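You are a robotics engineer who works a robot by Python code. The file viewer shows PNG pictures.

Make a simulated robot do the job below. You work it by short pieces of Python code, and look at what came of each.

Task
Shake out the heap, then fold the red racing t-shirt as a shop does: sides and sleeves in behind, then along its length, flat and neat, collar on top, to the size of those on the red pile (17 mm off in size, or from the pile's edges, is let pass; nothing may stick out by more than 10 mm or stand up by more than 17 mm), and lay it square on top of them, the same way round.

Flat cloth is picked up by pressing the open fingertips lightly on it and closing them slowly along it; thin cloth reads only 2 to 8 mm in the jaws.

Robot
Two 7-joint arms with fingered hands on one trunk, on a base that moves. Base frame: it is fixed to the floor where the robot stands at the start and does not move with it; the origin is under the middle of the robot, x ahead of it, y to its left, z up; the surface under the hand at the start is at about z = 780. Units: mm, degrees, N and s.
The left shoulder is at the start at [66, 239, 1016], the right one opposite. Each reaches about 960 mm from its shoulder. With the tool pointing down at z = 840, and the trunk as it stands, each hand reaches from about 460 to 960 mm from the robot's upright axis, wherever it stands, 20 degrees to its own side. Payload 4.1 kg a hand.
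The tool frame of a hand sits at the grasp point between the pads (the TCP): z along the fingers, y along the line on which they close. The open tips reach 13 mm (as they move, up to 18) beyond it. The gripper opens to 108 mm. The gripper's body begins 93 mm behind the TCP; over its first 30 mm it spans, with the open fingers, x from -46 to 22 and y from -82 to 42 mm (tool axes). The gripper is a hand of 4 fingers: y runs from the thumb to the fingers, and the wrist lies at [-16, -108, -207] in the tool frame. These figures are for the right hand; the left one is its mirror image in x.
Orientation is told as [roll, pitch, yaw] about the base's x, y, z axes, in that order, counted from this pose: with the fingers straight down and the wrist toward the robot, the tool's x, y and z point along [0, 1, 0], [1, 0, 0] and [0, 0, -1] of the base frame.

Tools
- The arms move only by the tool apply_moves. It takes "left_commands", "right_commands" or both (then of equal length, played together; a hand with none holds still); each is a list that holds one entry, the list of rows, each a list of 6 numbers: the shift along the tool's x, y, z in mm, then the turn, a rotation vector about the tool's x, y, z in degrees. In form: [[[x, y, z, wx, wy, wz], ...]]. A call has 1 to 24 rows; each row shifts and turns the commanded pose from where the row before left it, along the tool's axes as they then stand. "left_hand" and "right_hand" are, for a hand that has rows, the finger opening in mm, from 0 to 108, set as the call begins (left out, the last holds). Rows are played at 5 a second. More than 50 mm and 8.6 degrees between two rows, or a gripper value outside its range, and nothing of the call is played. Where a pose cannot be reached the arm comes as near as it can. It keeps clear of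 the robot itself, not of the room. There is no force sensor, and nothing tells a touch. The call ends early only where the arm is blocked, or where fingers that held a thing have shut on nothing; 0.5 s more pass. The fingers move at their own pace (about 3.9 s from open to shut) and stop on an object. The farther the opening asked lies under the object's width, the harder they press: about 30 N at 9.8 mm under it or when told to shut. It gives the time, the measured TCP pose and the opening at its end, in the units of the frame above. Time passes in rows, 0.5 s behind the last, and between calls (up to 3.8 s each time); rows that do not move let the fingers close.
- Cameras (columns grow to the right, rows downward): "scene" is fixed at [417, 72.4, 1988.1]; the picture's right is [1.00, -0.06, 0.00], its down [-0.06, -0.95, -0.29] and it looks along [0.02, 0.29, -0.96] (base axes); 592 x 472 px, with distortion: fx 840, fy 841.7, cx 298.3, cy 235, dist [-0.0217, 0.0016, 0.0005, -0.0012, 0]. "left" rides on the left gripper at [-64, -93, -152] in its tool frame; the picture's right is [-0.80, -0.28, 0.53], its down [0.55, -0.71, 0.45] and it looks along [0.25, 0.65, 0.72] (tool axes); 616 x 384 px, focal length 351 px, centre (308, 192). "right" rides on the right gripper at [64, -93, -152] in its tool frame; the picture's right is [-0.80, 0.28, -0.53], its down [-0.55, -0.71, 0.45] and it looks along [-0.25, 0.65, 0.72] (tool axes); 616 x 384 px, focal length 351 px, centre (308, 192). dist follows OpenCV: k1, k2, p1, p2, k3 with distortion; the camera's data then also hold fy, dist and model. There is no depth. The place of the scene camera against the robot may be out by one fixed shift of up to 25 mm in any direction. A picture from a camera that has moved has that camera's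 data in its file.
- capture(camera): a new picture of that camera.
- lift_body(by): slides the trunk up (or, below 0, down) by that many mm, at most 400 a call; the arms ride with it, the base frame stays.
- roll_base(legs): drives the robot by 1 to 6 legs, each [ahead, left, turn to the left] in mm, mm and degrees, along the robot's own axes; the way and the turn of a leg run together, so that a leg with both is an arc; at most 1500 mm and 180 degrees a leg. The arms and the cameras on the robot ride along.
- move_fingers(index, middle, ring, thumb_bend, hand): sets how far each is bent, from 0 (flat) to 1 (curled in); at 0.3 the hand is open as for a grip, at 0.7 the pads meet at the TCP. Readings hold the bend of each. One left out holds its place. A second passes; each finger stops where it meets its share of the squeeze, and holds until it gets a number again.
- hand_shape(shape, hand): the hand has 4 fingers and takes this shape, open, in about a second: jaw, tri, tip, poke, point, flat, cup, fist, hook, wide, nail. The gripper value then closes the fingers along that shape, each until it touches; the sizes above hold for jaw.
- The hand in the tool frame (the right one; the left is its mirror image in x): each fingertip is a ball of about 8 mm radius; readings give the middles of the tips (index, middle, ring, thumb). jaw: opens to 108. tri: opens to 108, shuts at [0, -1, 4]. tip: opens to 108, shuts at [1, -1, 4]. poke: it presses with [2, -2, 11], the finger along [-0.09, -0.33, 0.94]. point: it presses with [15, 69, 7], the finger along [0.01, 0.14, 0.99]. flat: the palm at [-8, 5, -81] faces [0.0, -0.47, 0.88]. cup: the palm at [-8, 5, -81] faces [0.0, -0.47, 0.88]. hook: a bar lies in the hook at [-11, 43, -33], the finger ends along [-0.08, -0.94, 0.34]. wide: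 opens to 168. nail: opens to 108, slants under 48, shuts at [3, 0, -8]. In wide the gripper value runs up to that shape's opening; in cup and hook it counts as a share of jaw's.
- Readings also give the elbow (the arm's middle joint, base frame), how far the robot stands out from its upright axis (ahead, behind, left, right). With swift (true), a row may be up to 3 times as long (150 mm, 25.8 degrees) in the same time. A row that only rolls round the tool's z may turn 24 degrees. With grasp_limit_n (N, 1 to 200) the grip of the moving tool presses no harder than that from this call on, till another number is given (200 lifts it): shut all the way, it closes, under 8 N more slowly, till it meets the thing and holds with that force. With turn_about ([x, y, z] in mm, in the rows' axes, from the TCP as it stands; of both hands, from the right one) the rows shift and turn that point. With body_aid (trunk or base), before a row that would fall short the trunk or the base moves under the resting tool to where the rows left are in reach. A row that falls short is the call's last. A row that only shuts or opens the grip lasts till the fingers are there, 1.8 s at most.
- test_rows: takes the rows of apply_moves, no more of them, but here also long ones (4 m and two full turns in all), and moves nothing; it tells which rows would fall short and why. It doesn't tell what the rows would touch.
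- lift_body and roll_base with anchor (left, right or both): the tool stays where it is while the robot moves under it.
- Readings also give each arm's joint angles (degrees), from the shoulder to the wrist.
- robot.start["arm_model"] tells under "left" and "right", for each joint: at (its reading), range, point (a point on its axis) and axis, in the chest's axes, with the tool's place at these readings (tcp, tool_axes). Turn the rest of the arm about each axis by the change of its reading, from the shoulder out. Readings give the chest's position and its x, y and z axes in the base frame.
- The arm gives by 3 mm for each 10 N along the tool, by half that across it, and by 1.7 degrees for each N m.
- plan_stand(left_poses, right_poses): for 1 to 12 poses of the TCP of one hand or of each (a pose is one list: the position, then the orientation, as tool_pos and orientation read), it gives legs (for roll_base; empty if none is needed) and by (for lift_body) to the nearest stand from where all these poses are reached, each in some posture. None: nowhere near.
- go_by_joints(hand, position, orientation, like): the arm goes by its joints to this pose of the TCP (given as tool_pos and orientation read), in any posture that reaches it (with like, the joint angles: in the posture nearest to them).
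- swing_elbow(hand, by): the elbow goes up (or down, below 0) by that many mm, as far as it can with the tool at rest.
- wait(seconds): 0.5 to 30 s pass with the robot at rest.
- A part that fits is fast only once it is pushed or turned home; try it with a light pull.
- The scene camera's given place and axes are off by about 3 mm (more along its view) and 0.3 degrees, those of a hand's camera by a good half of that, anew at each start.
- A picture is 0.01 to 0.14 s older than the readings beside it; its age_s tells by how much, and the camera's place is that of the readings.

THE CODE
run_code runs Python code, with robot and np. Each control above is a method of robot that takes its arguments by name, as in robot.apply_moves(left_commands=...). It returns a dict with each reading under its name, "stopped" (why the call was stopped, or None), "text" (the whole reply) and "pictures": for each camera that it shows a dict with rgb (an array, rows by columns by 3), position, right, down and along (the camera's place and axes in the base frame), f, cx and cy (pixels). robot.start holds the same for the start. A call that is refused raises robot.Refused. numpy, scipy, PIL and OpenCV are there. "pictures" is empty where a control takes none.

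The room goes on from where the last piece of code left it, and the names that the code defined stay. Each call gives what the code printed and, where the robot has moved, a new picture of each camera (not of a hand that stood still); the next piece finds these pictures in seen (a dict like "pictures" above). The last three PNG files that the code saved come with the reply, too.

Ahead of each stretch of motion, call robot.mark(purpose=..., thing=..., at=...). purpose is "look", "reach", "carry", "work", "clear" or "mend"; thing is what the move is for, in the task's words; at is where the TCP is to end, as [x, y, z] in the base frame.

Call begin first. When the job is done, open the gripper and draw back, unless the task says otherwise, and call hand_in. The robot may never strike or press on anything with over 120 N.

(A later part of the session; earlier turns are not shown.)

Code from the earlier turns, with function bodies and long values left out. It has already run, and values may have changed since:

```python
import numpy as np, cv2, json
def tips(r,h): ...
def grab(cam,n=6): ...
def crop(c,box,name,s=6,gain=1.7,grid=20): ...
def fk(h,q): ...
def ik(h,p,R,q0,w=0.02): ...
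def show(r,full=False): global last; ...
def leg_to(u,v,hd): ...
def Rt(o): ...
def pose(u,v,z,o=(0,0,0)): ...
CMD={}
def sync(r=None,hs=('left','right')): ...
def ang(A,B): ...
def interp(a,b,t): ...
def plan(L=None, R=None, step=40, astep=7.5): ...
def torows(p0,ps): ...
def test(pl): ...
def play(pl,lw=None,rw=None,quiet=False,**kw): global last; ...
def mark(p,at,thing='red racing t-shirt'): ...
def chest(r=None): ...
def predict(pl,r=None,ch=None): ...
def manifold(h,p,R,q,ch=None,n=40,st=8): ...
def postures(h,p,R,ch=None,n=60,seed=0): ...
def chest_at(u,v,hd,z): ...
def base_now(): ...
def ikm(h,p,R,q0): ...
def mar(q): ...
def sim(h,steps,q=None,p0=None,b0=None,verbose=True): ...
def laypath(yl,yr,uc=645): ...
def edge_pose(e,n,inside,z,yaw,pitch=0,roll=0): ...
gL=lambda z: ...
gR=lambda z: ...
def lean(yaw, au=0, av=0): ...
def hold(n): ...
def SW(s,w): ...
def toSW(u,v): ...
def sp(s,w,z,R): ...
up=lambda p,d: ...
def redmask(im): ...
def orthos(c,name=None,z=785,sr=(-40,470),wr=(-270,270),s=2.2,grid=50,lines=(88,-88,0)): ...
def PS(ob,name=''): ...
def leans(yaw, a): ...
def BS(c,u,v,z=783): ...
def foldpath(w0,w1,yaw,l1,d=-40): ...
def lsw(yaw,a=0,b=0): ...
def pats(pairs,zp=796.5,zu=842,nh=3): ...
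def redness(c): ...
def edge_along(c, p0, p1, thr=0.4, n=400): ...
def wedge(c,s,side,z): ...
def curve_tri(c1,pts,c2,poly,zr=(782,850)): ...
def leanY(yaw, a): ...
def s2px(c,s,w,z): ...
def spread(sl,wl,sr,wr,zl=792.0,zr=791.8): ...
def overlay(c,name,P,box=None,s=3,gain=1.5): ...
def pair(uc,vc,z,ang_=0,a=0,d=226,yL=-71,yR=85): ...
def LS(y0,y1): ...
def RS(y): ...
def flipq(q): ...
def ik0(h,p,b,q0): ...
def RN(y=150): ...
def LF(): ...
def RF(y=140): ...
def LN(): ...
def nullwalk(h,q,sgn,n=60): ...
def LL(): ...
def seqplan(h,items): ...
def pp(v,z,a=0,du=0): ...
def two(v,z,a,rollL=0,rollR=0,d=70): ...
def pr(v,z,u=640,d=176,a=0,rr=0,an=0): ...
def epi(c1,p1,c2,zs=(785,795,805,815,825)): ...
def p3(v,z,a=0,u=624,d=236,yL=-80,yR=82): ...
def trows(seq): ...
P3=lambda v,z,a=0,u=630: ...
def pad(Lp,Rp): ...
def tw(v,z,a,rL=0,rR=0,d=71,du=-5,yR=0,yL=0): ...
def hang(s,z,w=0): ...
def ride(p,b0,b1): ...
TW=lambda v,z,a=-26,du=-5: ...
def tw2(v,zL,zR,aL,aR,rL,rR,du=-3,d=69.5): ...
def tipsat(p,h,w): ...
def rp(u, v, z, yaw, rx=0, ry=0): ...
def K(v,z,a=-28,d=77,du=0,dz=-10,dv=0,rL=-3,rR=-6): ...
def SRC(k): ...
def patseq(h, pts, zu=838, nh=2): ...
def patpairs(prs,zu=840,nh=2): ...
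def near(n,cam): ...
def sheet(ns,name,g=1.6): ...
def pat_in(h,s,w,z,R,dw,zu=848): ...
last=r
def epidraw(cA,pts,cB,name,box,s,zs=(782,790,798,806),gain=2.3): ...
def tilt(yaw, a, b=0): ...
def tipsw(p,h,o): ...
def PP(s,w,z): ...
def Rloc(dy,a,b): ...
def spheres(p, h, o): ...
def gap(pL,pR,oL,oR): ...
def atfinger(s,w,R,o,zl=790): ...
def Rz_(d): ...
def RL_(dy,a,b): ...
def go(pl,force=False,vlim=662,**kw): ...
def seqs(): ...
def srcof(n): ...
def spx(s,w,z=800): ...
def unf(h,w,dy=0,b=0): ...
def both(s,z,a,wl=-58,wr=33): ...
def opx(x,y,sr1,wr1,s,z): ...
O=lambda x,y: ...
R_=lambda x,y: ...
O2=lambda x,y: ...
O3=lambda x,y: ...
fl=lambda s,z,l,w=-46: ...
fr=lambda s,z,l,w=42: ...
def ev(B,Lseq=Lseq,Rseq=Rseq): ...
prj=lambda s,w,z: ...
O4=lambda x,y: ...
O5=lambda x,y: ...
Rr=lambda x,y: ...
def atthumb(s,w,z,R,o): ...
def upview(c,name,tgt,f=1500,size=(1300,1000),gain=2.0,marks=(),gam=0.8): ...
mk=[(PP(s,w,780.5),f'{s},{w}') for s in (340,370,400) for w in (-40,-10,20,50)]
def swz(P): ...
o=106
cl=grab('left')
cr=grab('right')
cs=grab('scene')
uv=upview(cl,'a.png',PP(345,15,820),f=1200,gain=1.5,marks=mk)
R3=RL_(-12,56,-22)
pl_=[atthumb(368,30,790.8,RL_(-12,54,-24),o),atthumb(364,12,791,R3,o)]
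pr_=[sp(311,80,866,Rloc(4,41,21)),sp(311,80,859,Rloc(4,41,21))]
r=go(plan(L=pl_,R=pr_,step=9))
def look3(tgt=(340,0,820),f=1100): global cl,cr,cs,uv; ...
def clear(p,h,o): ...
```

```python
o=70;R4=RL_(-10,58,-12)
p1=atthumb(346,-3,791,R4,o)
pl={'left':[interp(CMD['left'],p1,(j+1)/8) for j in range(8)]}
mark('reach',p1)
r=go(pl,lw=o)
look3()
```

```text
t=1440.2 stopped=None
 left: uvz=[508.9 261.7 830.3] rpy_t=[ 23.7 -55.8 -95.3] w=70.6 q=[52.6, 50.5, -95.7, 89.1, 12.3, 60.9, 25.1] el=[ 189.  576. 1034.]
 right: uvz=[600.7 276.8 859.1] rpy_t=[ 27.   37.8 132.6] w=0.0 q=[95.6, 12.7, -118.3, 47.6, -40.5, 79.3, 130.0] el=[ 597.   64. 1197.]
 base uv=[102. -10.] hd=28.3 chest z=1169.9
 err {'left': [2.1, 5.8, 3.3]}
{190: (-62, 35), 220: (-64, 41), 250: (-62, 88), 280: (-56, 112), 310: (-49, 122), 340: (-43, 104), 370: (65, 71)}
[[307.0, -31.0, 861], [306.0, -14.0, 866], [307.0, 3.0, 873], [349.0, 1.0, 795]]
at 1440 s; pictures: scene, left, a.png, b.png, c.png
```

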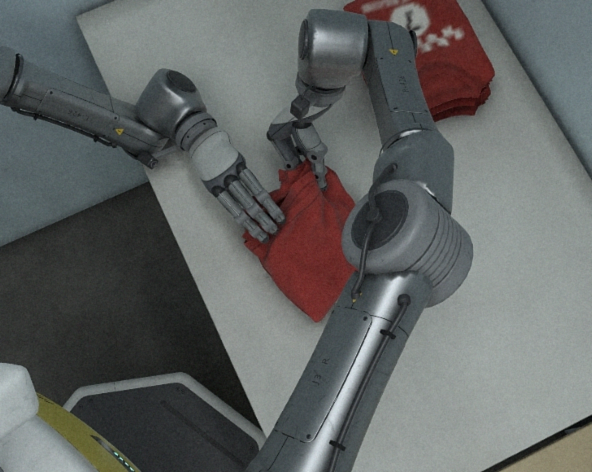

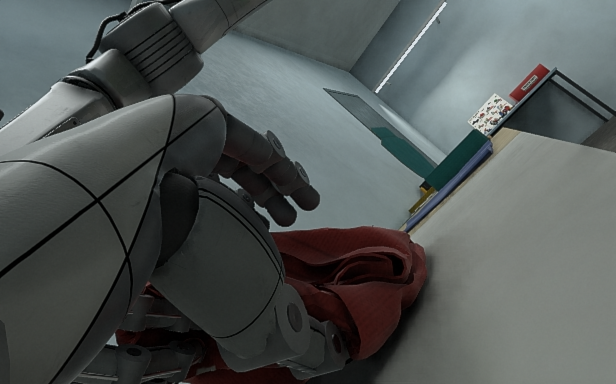

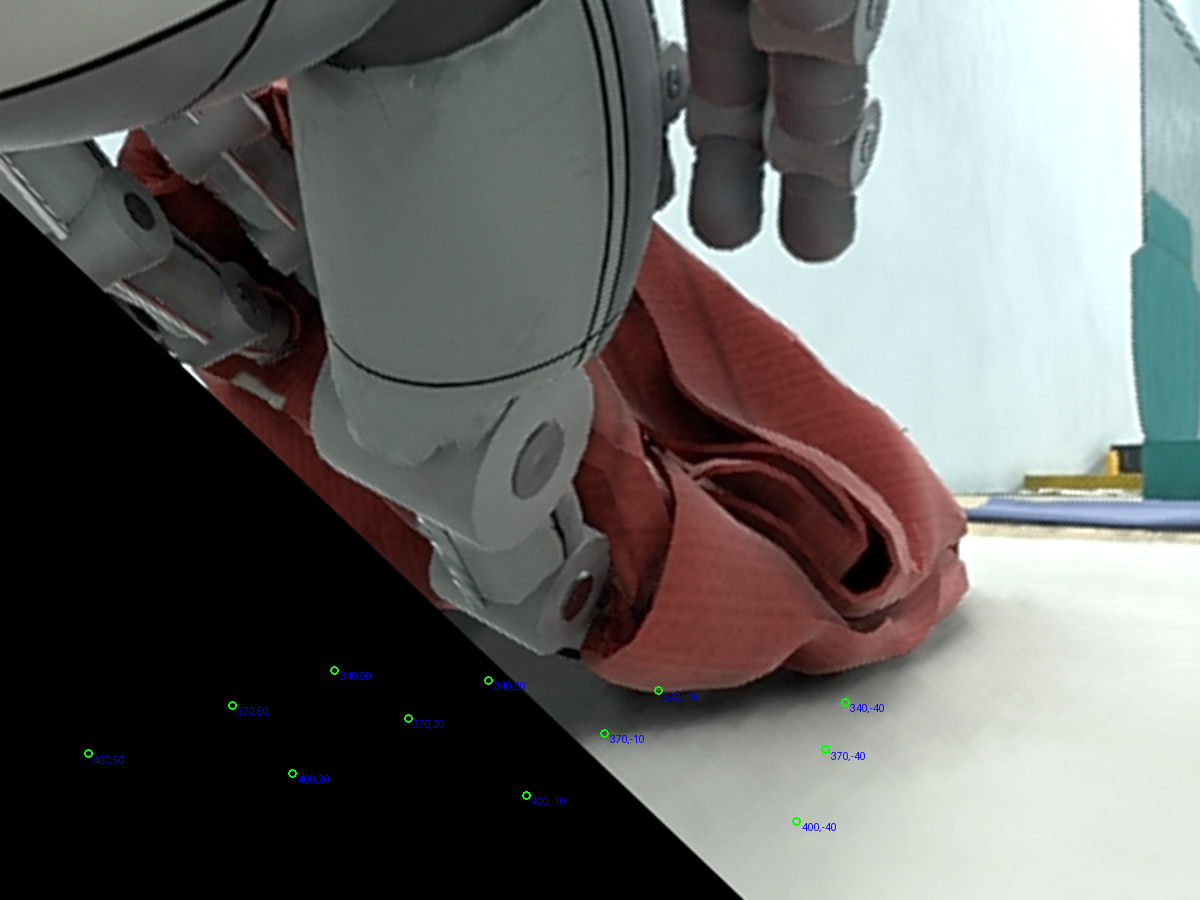

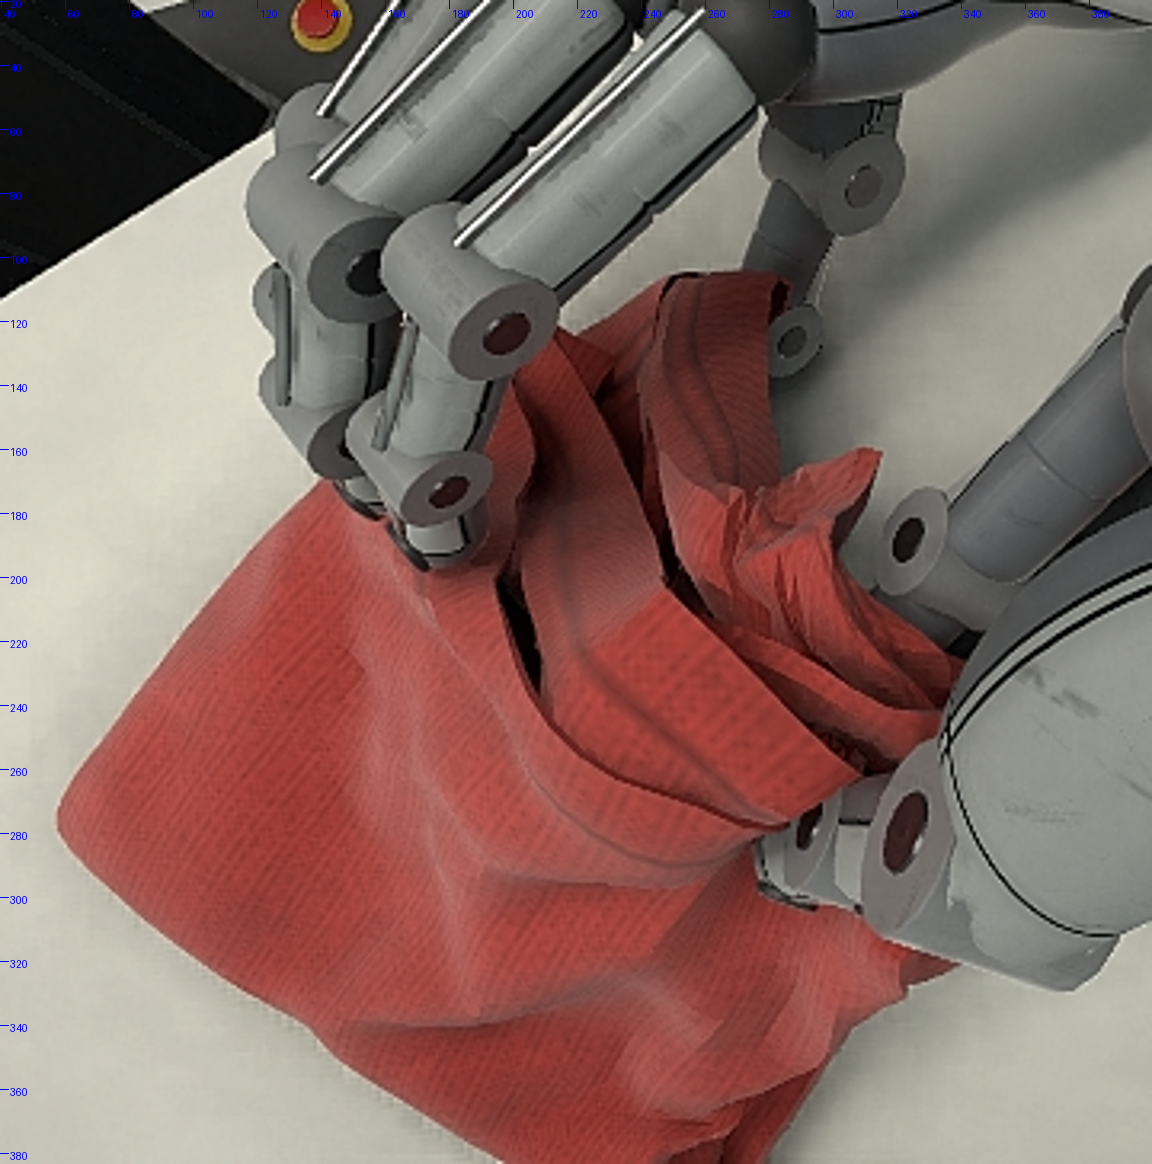

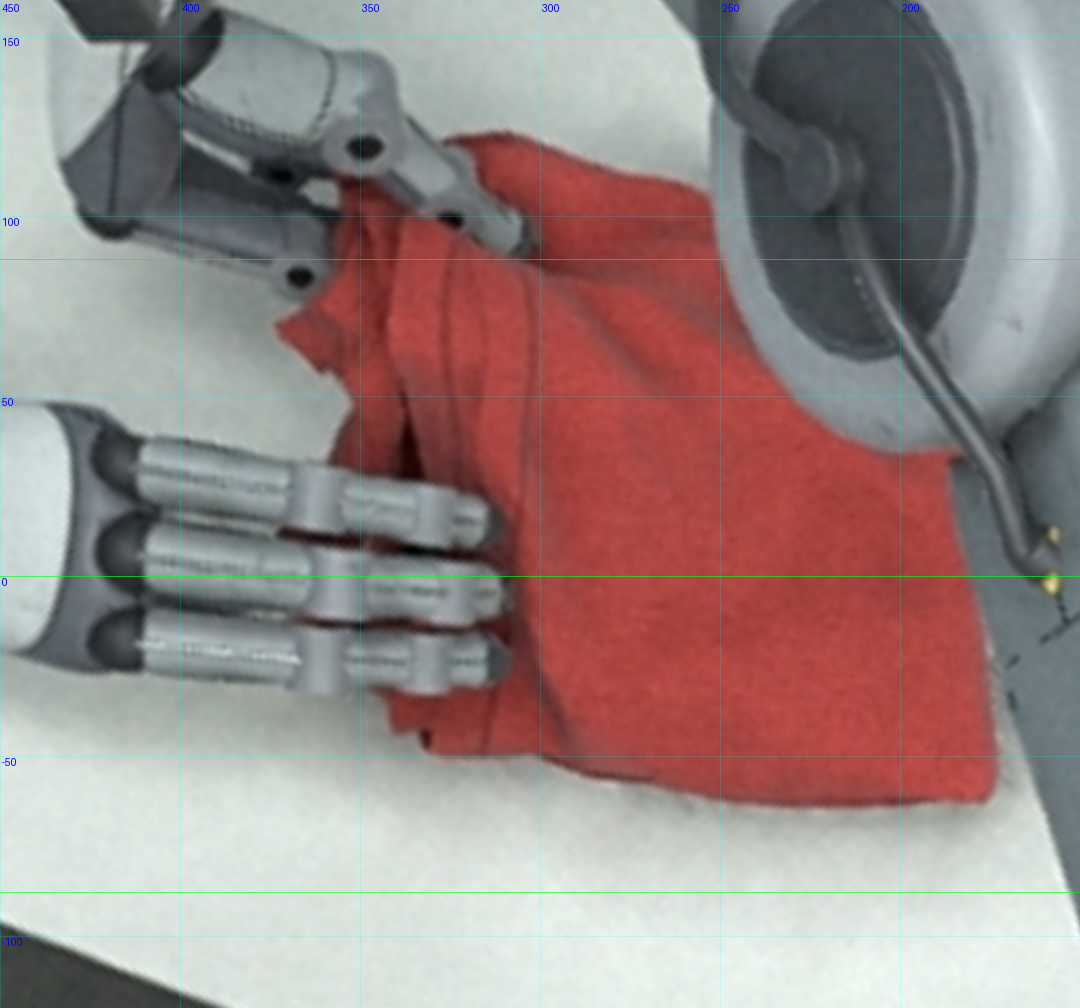

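```python
print(last['text'][:1500])
r2=robot.capture(camera='left');print({k:v for k,v in r2.items() if k not in('pictures','text')})
print(swz(cl['position']),swz(CMD['left'][0]+CMD['left'][1]@np.array([-64,-93,-152.])))
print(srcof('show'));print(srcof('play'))
crop(cs,(0,20,260,230),'a.png',s=5,gain=1.8)
```

```text
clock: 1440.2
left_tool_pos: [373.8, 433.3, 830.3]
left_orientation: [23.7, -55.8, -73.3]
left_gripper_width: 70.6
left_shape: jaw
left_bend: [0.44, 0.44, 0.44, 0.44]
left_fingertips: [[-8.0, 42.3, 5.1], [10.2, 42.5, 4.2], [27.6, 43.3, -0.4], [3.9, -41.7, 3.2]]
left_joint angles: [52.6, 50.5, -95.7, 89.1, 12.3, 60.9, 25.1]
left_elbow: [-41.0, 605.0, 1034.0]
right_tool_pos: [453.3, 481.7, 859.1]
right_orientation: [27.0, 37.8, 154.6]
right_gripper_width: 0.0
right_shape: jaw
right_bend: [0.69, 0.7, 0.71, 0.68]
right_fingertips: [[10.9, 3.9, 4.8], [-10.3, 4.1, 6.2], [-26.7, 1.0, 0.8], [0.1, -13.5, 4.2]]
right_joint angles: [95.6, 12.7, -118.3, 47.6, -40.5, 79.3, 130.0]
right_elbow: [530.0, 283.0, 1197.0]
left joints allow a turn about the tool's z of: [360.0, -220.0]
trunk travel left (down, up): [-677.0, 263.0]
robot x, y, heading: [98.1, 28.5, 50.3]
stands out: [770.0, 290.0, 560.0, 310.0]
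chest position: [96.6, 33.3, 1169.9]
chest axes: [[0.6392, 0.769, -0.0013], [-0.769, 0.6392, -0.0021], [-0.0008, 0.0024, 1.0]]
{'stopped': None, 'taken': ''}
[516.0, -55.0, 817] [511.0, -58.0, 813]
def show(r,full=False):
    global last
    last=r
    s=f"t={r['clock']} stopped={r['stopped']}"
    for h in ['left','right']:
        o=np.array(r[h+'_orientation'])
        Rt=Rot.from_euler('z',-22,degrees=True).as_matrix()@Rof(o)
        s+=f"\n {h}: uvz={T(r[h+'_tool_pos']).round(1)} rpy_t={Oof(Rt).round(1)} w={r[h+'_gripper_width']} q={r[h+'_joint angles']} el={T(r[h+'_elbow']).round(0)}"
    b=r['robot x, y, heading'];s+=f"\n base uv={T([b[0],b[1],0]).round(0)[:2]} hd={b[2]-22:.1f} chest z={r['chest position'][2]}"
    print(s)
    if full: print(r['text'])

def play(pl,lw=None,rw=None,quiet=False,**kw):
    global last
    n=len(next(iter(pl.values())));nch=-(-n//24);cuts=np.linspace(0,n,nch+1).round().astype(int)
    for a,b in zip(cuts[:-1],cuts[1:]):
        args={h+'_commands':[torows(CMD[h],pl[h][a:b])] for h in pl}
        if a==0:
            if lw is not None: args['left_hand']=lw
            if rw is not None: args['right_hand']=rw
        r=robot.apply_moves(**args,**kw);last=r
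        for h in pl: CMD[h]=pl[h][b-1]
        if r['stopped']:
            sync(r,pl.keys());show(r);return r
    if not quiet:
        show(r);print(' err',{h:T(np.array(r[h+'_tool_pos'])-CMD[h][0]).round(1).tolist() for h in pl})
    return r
at 1440 s; pictures: a.png
```

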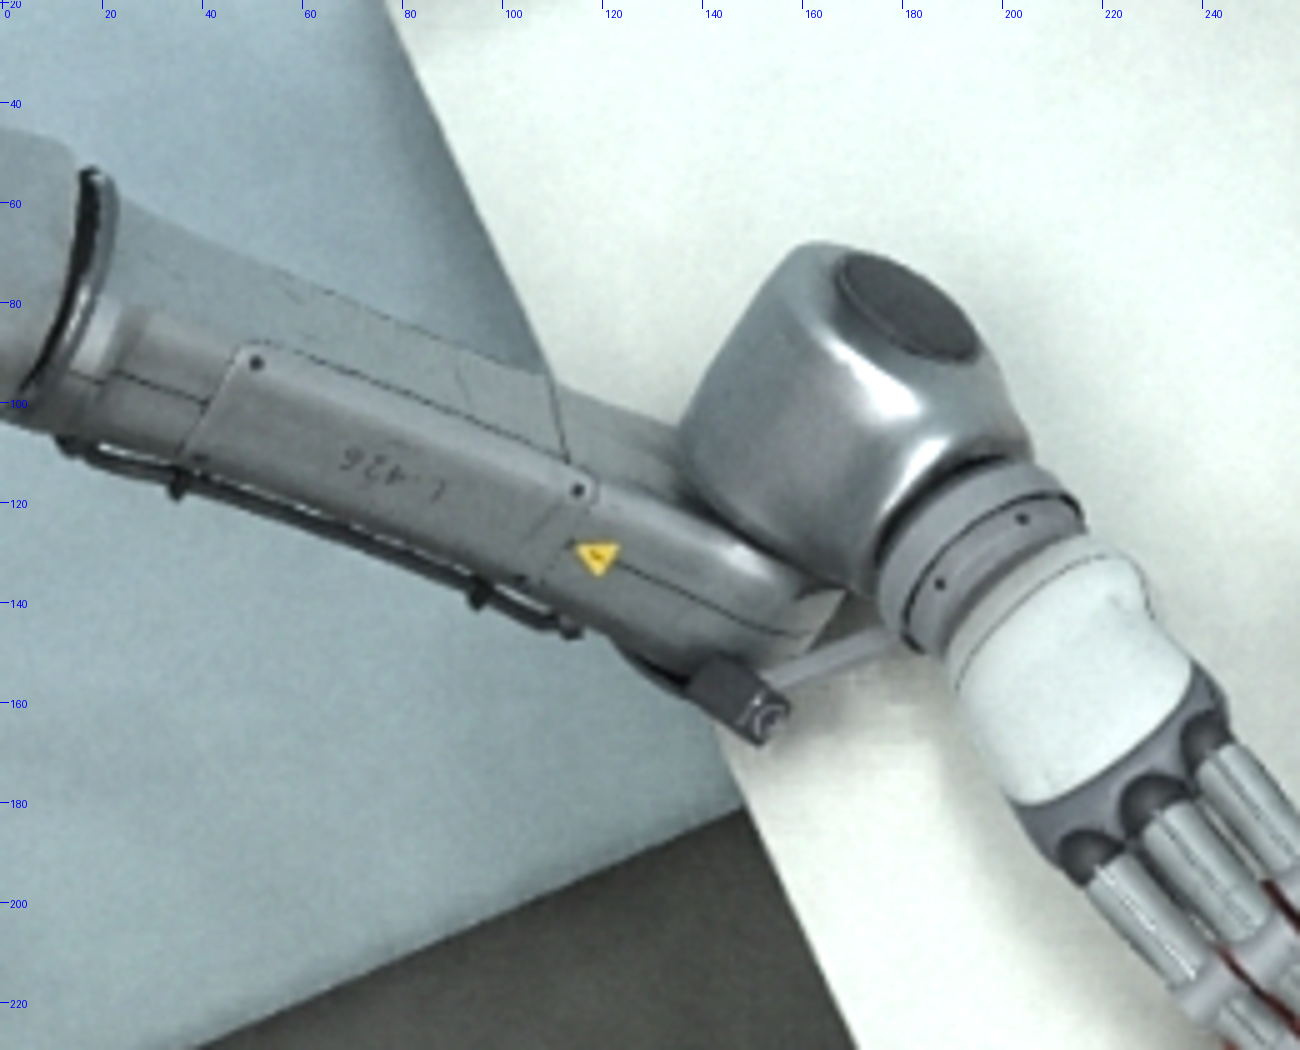

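```python
wz=lambda p:round(float((p[0]+p[1]@np.array([16,-108,-207.]))[2]))
print(wz(CMD['left']))
R5=RL_(-10,53,-12)
p1=atthumb(347,-3,793,R5,o);print(wz(p1),tipsw(p1,'left',o))
mark('mend',p1)
r=go(plan(L=[p1],astep=3))
print(r['chest axes'])
look3()
```

```text
845
865 [[299.0, -36.0, 856.3], [296.0, -17.0, 860.7], [297.0, -0.0, 866.8], [347.0, -3.0, 793.0]]
t=1441.2 stopped=None
 left: uvz=[506.8 254.3 826.1] rpy_t=[ 19.6 -51.8 -91.4] w=70.9 q=[53.8, 52.2, -96.5, 93.4, 10.9, 54.5, 26.7] el=[ 185.  582. 1046.]
 right: uvz=[602.4 276.8 859.1] rpy_t=[ 27.1  37.7 132.7] w=0.0 q=[96.0, 13.0, -118.2, 48.2, -40.5, 79.2, 130.3] el=[ 598.   63. 1199.]
 base uv=[102. -11.] hd=28.2 chest z=1169.1
 err {'left': [-0.8, 0.2, -1.0]}
[[0.6399, 0.7685, -0.0049], [-0.7685, 0.6399, -0.0016], [0.0019, 0.0048, 1.0]]
{190: (-62, 40), 220: (-63, 48), 250: (-61, 105), 280: (-56, 114), 310: (-50, 124), 340: (31, 107), 370: (68, 73)}
[[298.0, -35.0, 855], [297.0, -18.0, 859], [298.0, -1.0, 866], [347.0, -2.0, 791]]
at 1441 s; pictures: scene, left, a.png, b.png, c.png
```

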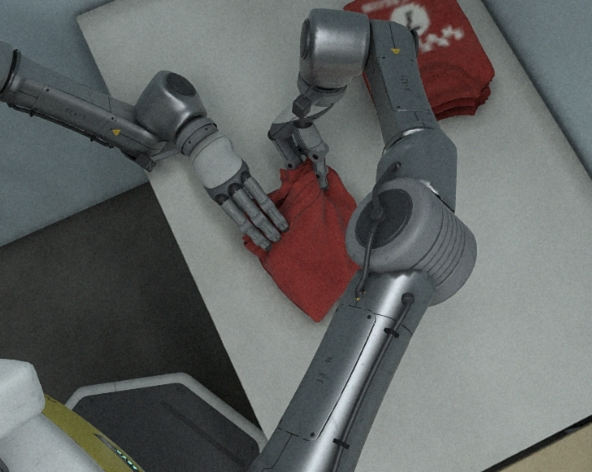

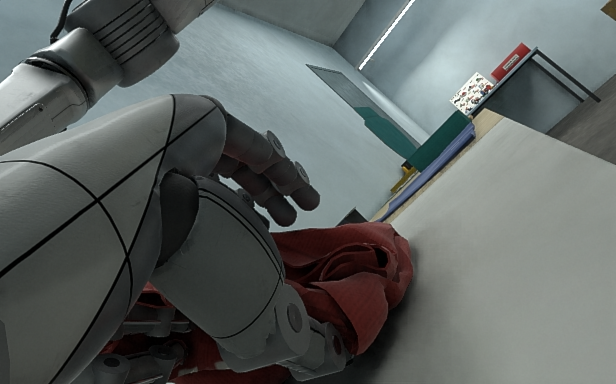

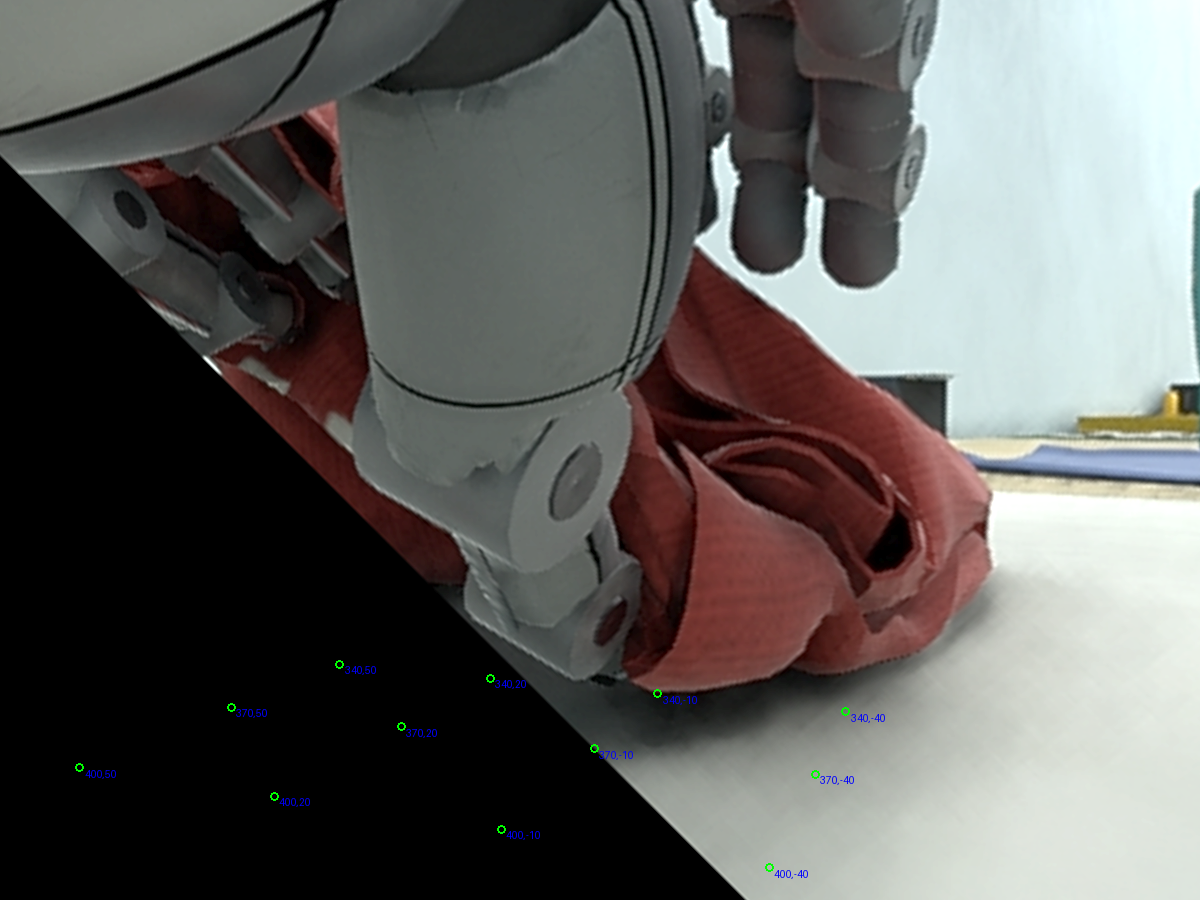

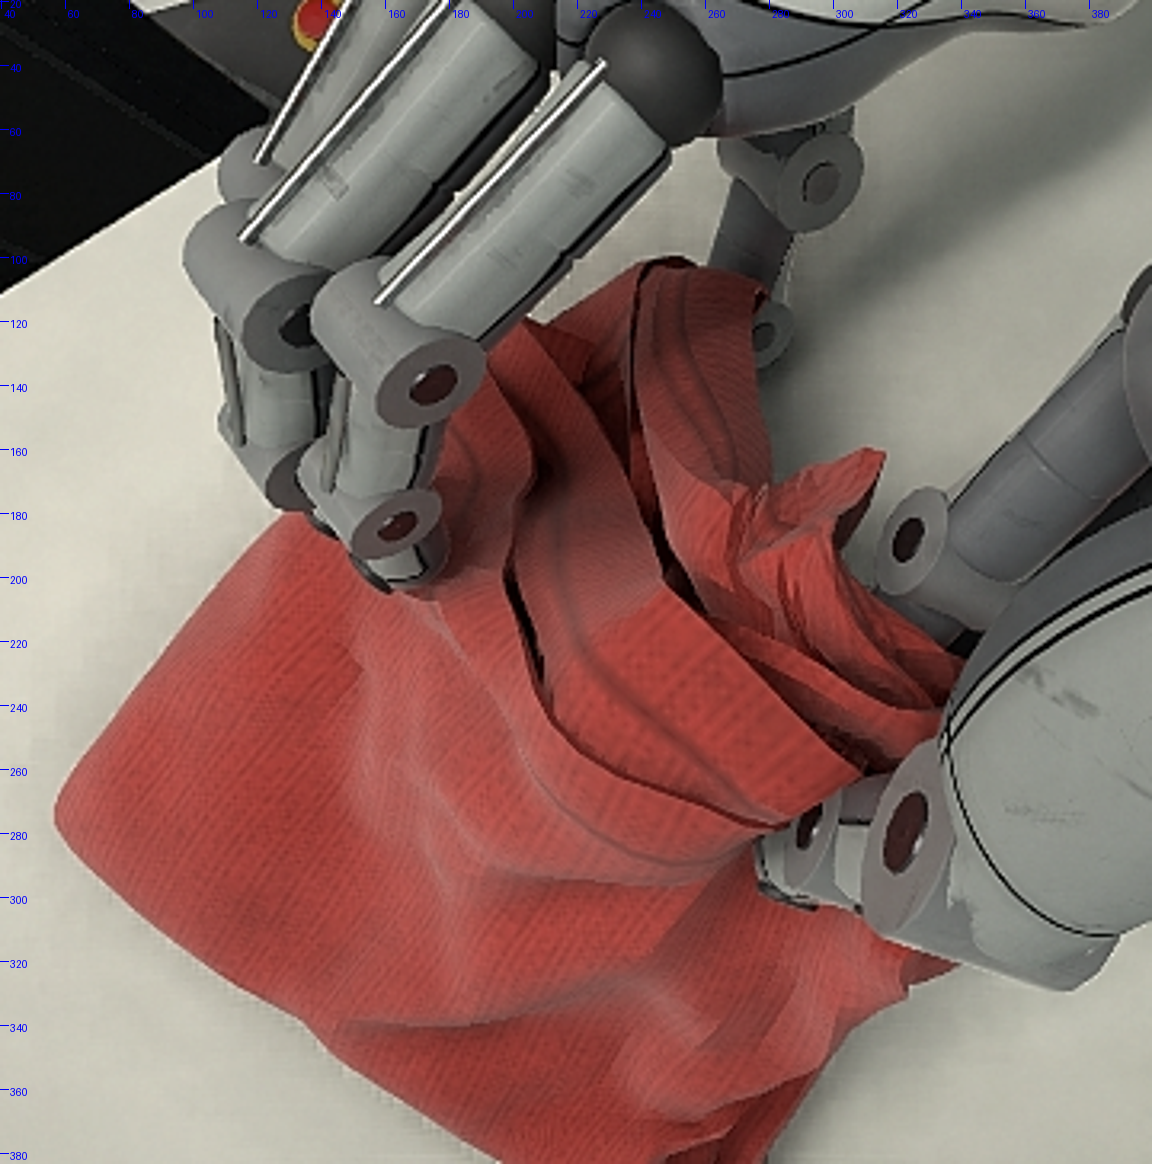

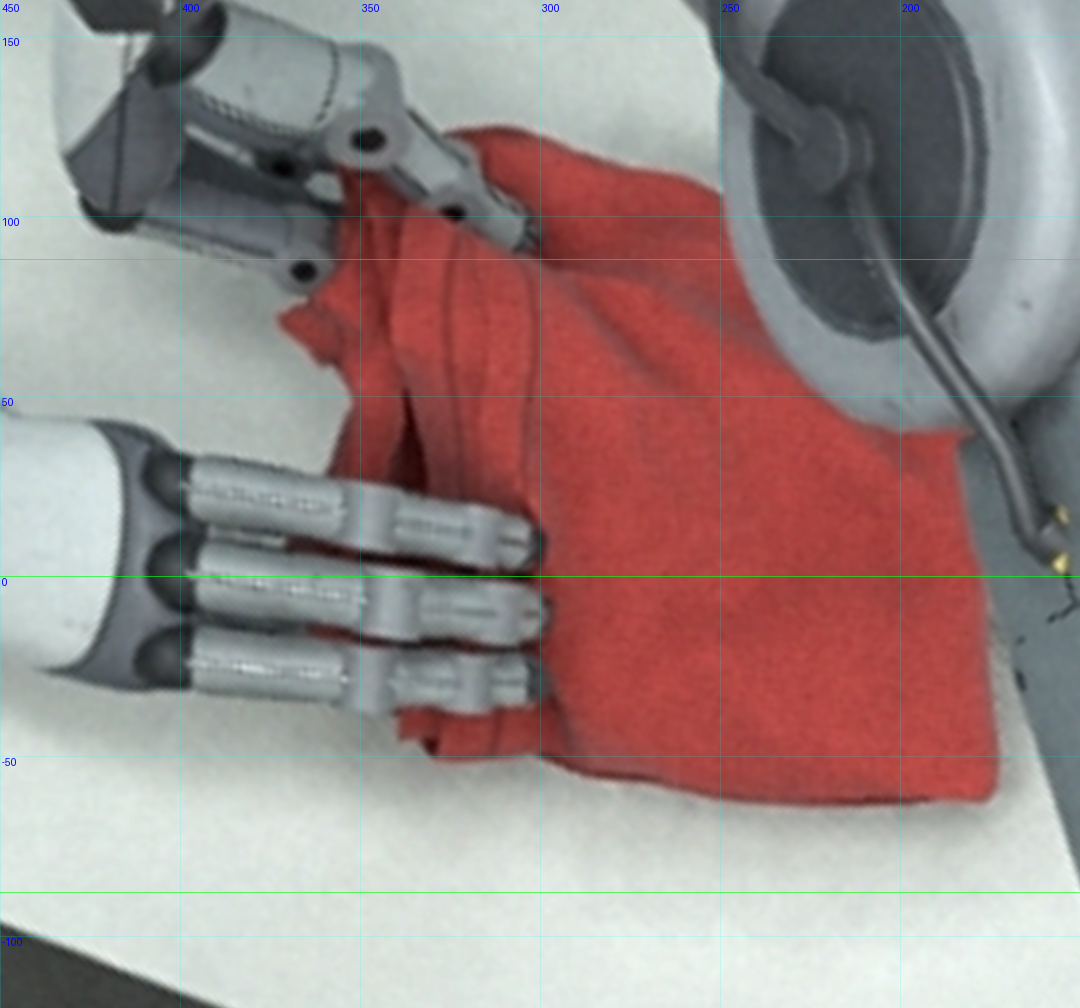

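```python
pl_=[atthumb(366,-12,793,R5,o),atthumb(382,-28,792.5,R5,o),atthumb(408,-34,792.5,R5,o)]
pr_=[sp(311,77,855,Rloc(4,41,21)),sp(311,74,852,Rloc(4,41,21)),sp(311,73,851,Rloc(4,41,21))]
print([gap(a,b,o,0) for a,b in zip(pl_,pr_)],[wz(p) for p in pl_])
sim('left',[(p,None) for p in pl_])
mark('mend',pl_[-1])
r=go(plan(L=pl_,R=pr_,step=10))
look3((350,20,815),f=1200)
```

```text
[(55, 28, 5), (69, 14, 1), (73, 14, 2)] [865, 865, 865]
  l [492. 268. 827.] q [ 53.  54. -97.  93.  11.  57.  26.] el [ 173.  585. 1050.] vmax 585 marg 50 err 0.0
  l [471. 277. 827.] q [ 52.  57. -97.  95.  10.  58.  25.] el [ 156.  592. 1055.] vmax 592 marg 49 err 0.0
  l [456. 300. 827.] q [ 51.  59. -98.  94.   9.  61.  25.] el [ 141.  598. 1063.] vmax 598 marg 49 err 0.0
t=1443.8 stopped=None
 left: uvz=[455.6 300.  825.4] rpy_t=[ 19.6 -51.9 -91.4] w=70.9 q=[51.0, 59.8, -96.8, 95.7, 8.3, 59.7, 25.5] el=[ 138.  601. 1062.]
 right: uvz=[596.2 274.  850.9] rpy_t=[ 27.1  37.7 132.7] w=0.0 q=[95.6, 13.2, -118.2, 49.9, -41.0, 77.7, 131.2] el=[ 599.   61. 1197.]
 base uv=[102. -11.] hd=28.2 chest z=1169.3
 err {'left': [-0.7, 0.4, -1.2], 'right': [-0.2, 0.1, -0.1]}
{190: (-62, 40), 220: (-64, 50), 250: (-63, 104), 280: (-59, 105), 310: (-55, 115), 340: (-44, 99), 370: (-32, 64)}
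[[359.0, -66.0, 854], [358.0, -49.0, 859], [359.0, -32.0, 865], [408.0, -33.0, 790]]
at 1453 s; pictures: scene, right, left, a.png, b.png, c.png
```

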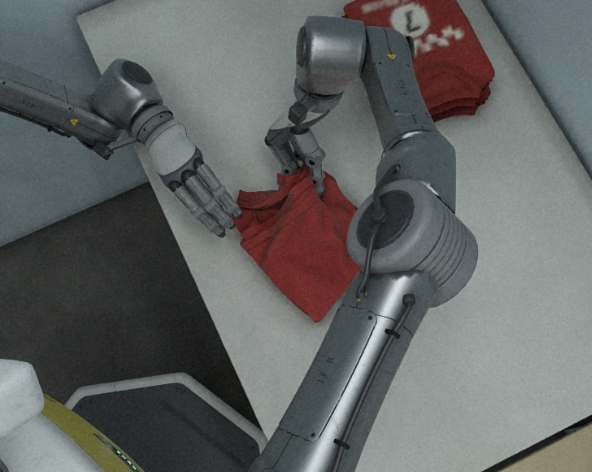

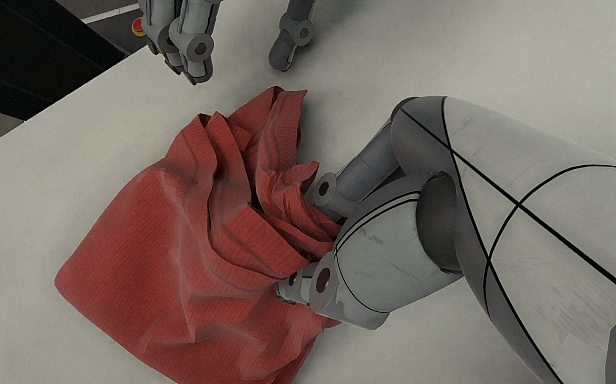

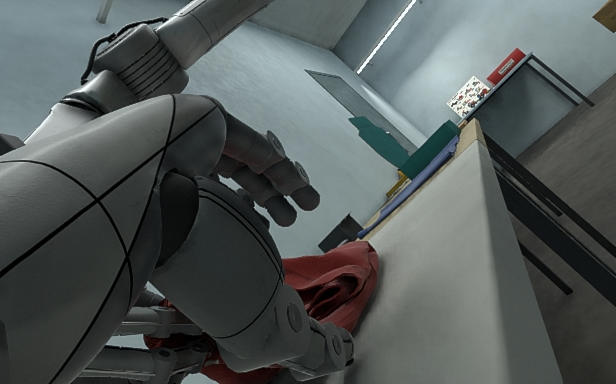

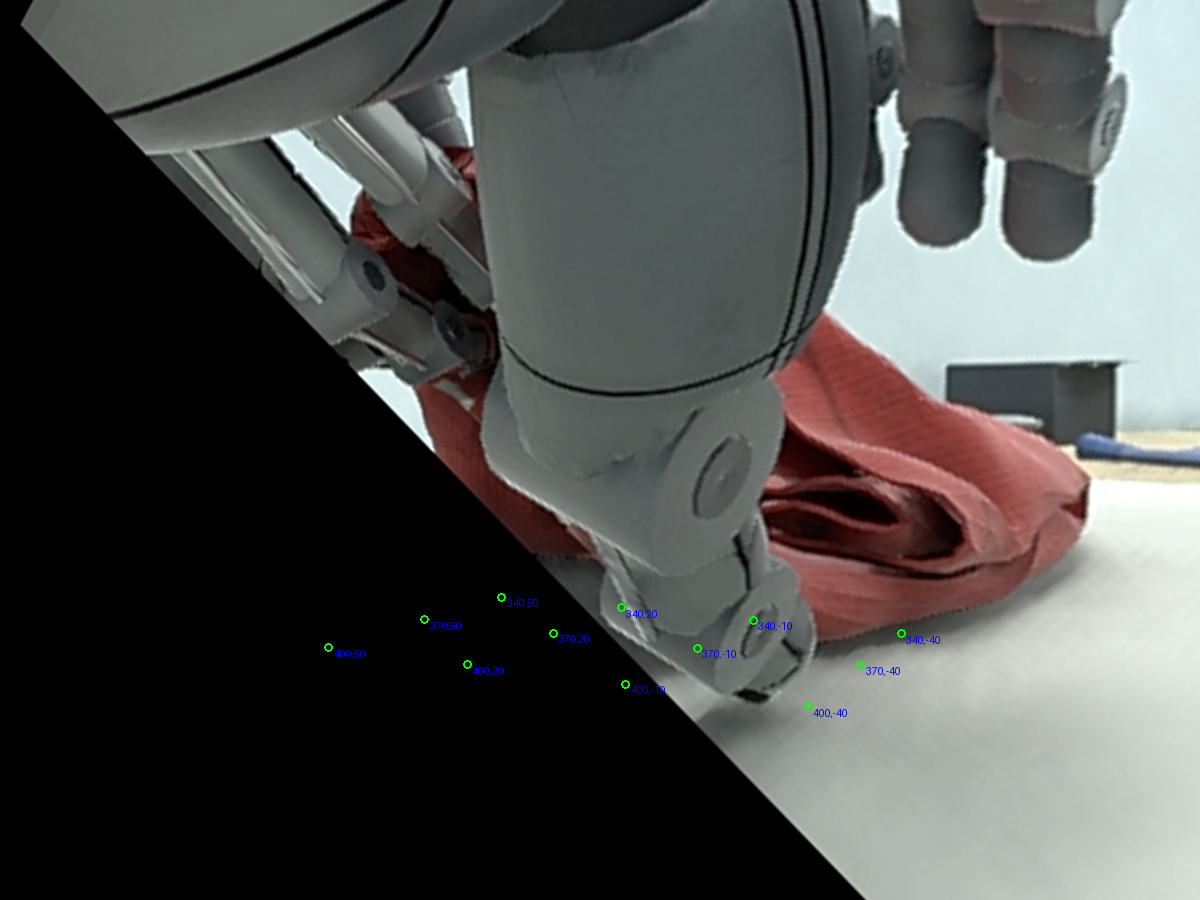

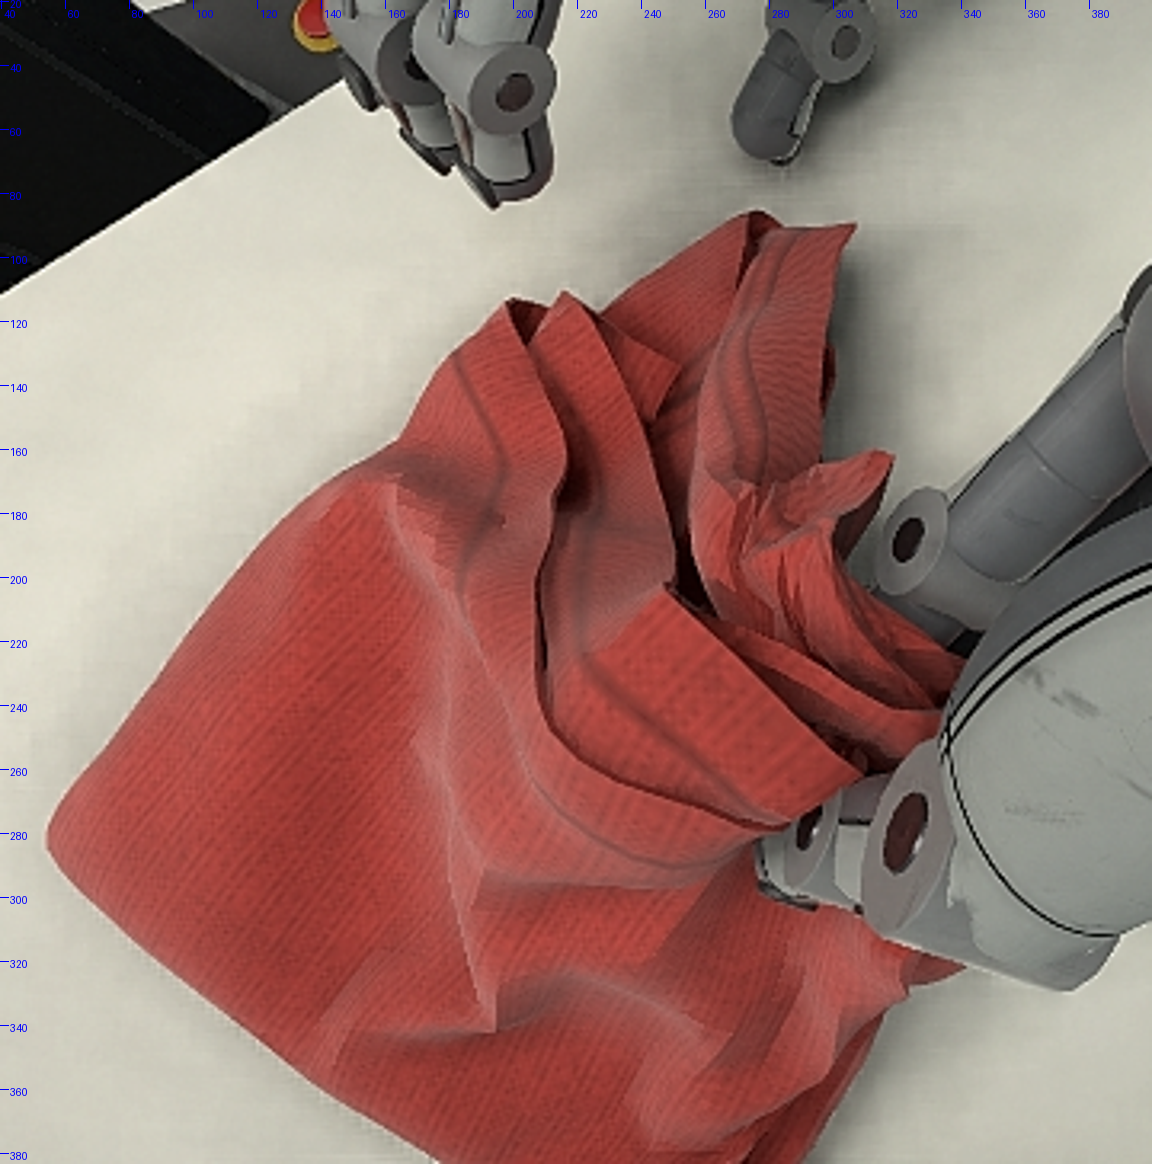

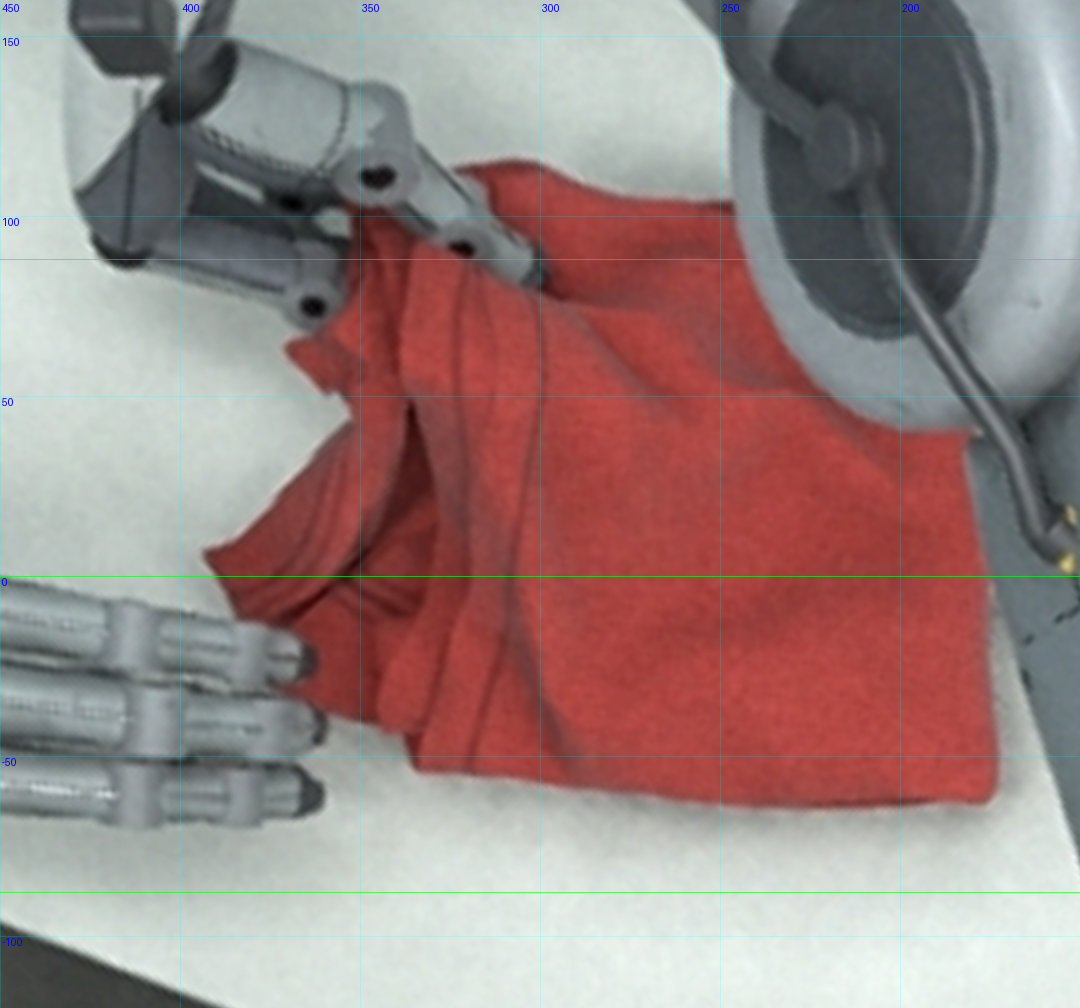

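```python
print([swz(x) for x in tips(last,'left')],[swz(x) for x in tips(last,'right')])
epidraw(cr,[(307,89),(300,115),(297,140),(296,163),(276,86),(198,113),(216,111)],cs,'a.png',(225,160,315,260),11,zs=(790,800,810,820,830,840),gain=2.0)
crop(cr,(180,70,340,230),'b.png',s=6.5,gain=1.7,grid=10)
```

```text
[[359.0, -66.0, 854], [358.0, -49.0, 859], [359.0, -32.0, 865], [408.0, -33.0, 790]] [[310.0, 60.0, 849], [311.0, 80.0, 840], [313.0, 97.0, 840], [298.0, 76.0, 856]]
(307, 89) [401.  -2.]
(300, 115) [383.   6.]
(297, 140) [368.  15.]
(296, 163) [355.  25.]
(276, 86) [390. -21.]
(198, 113) [340. -55.]
(216, 111) [349. -45.]
at 1453 s; pictures: a.png, b.png
```

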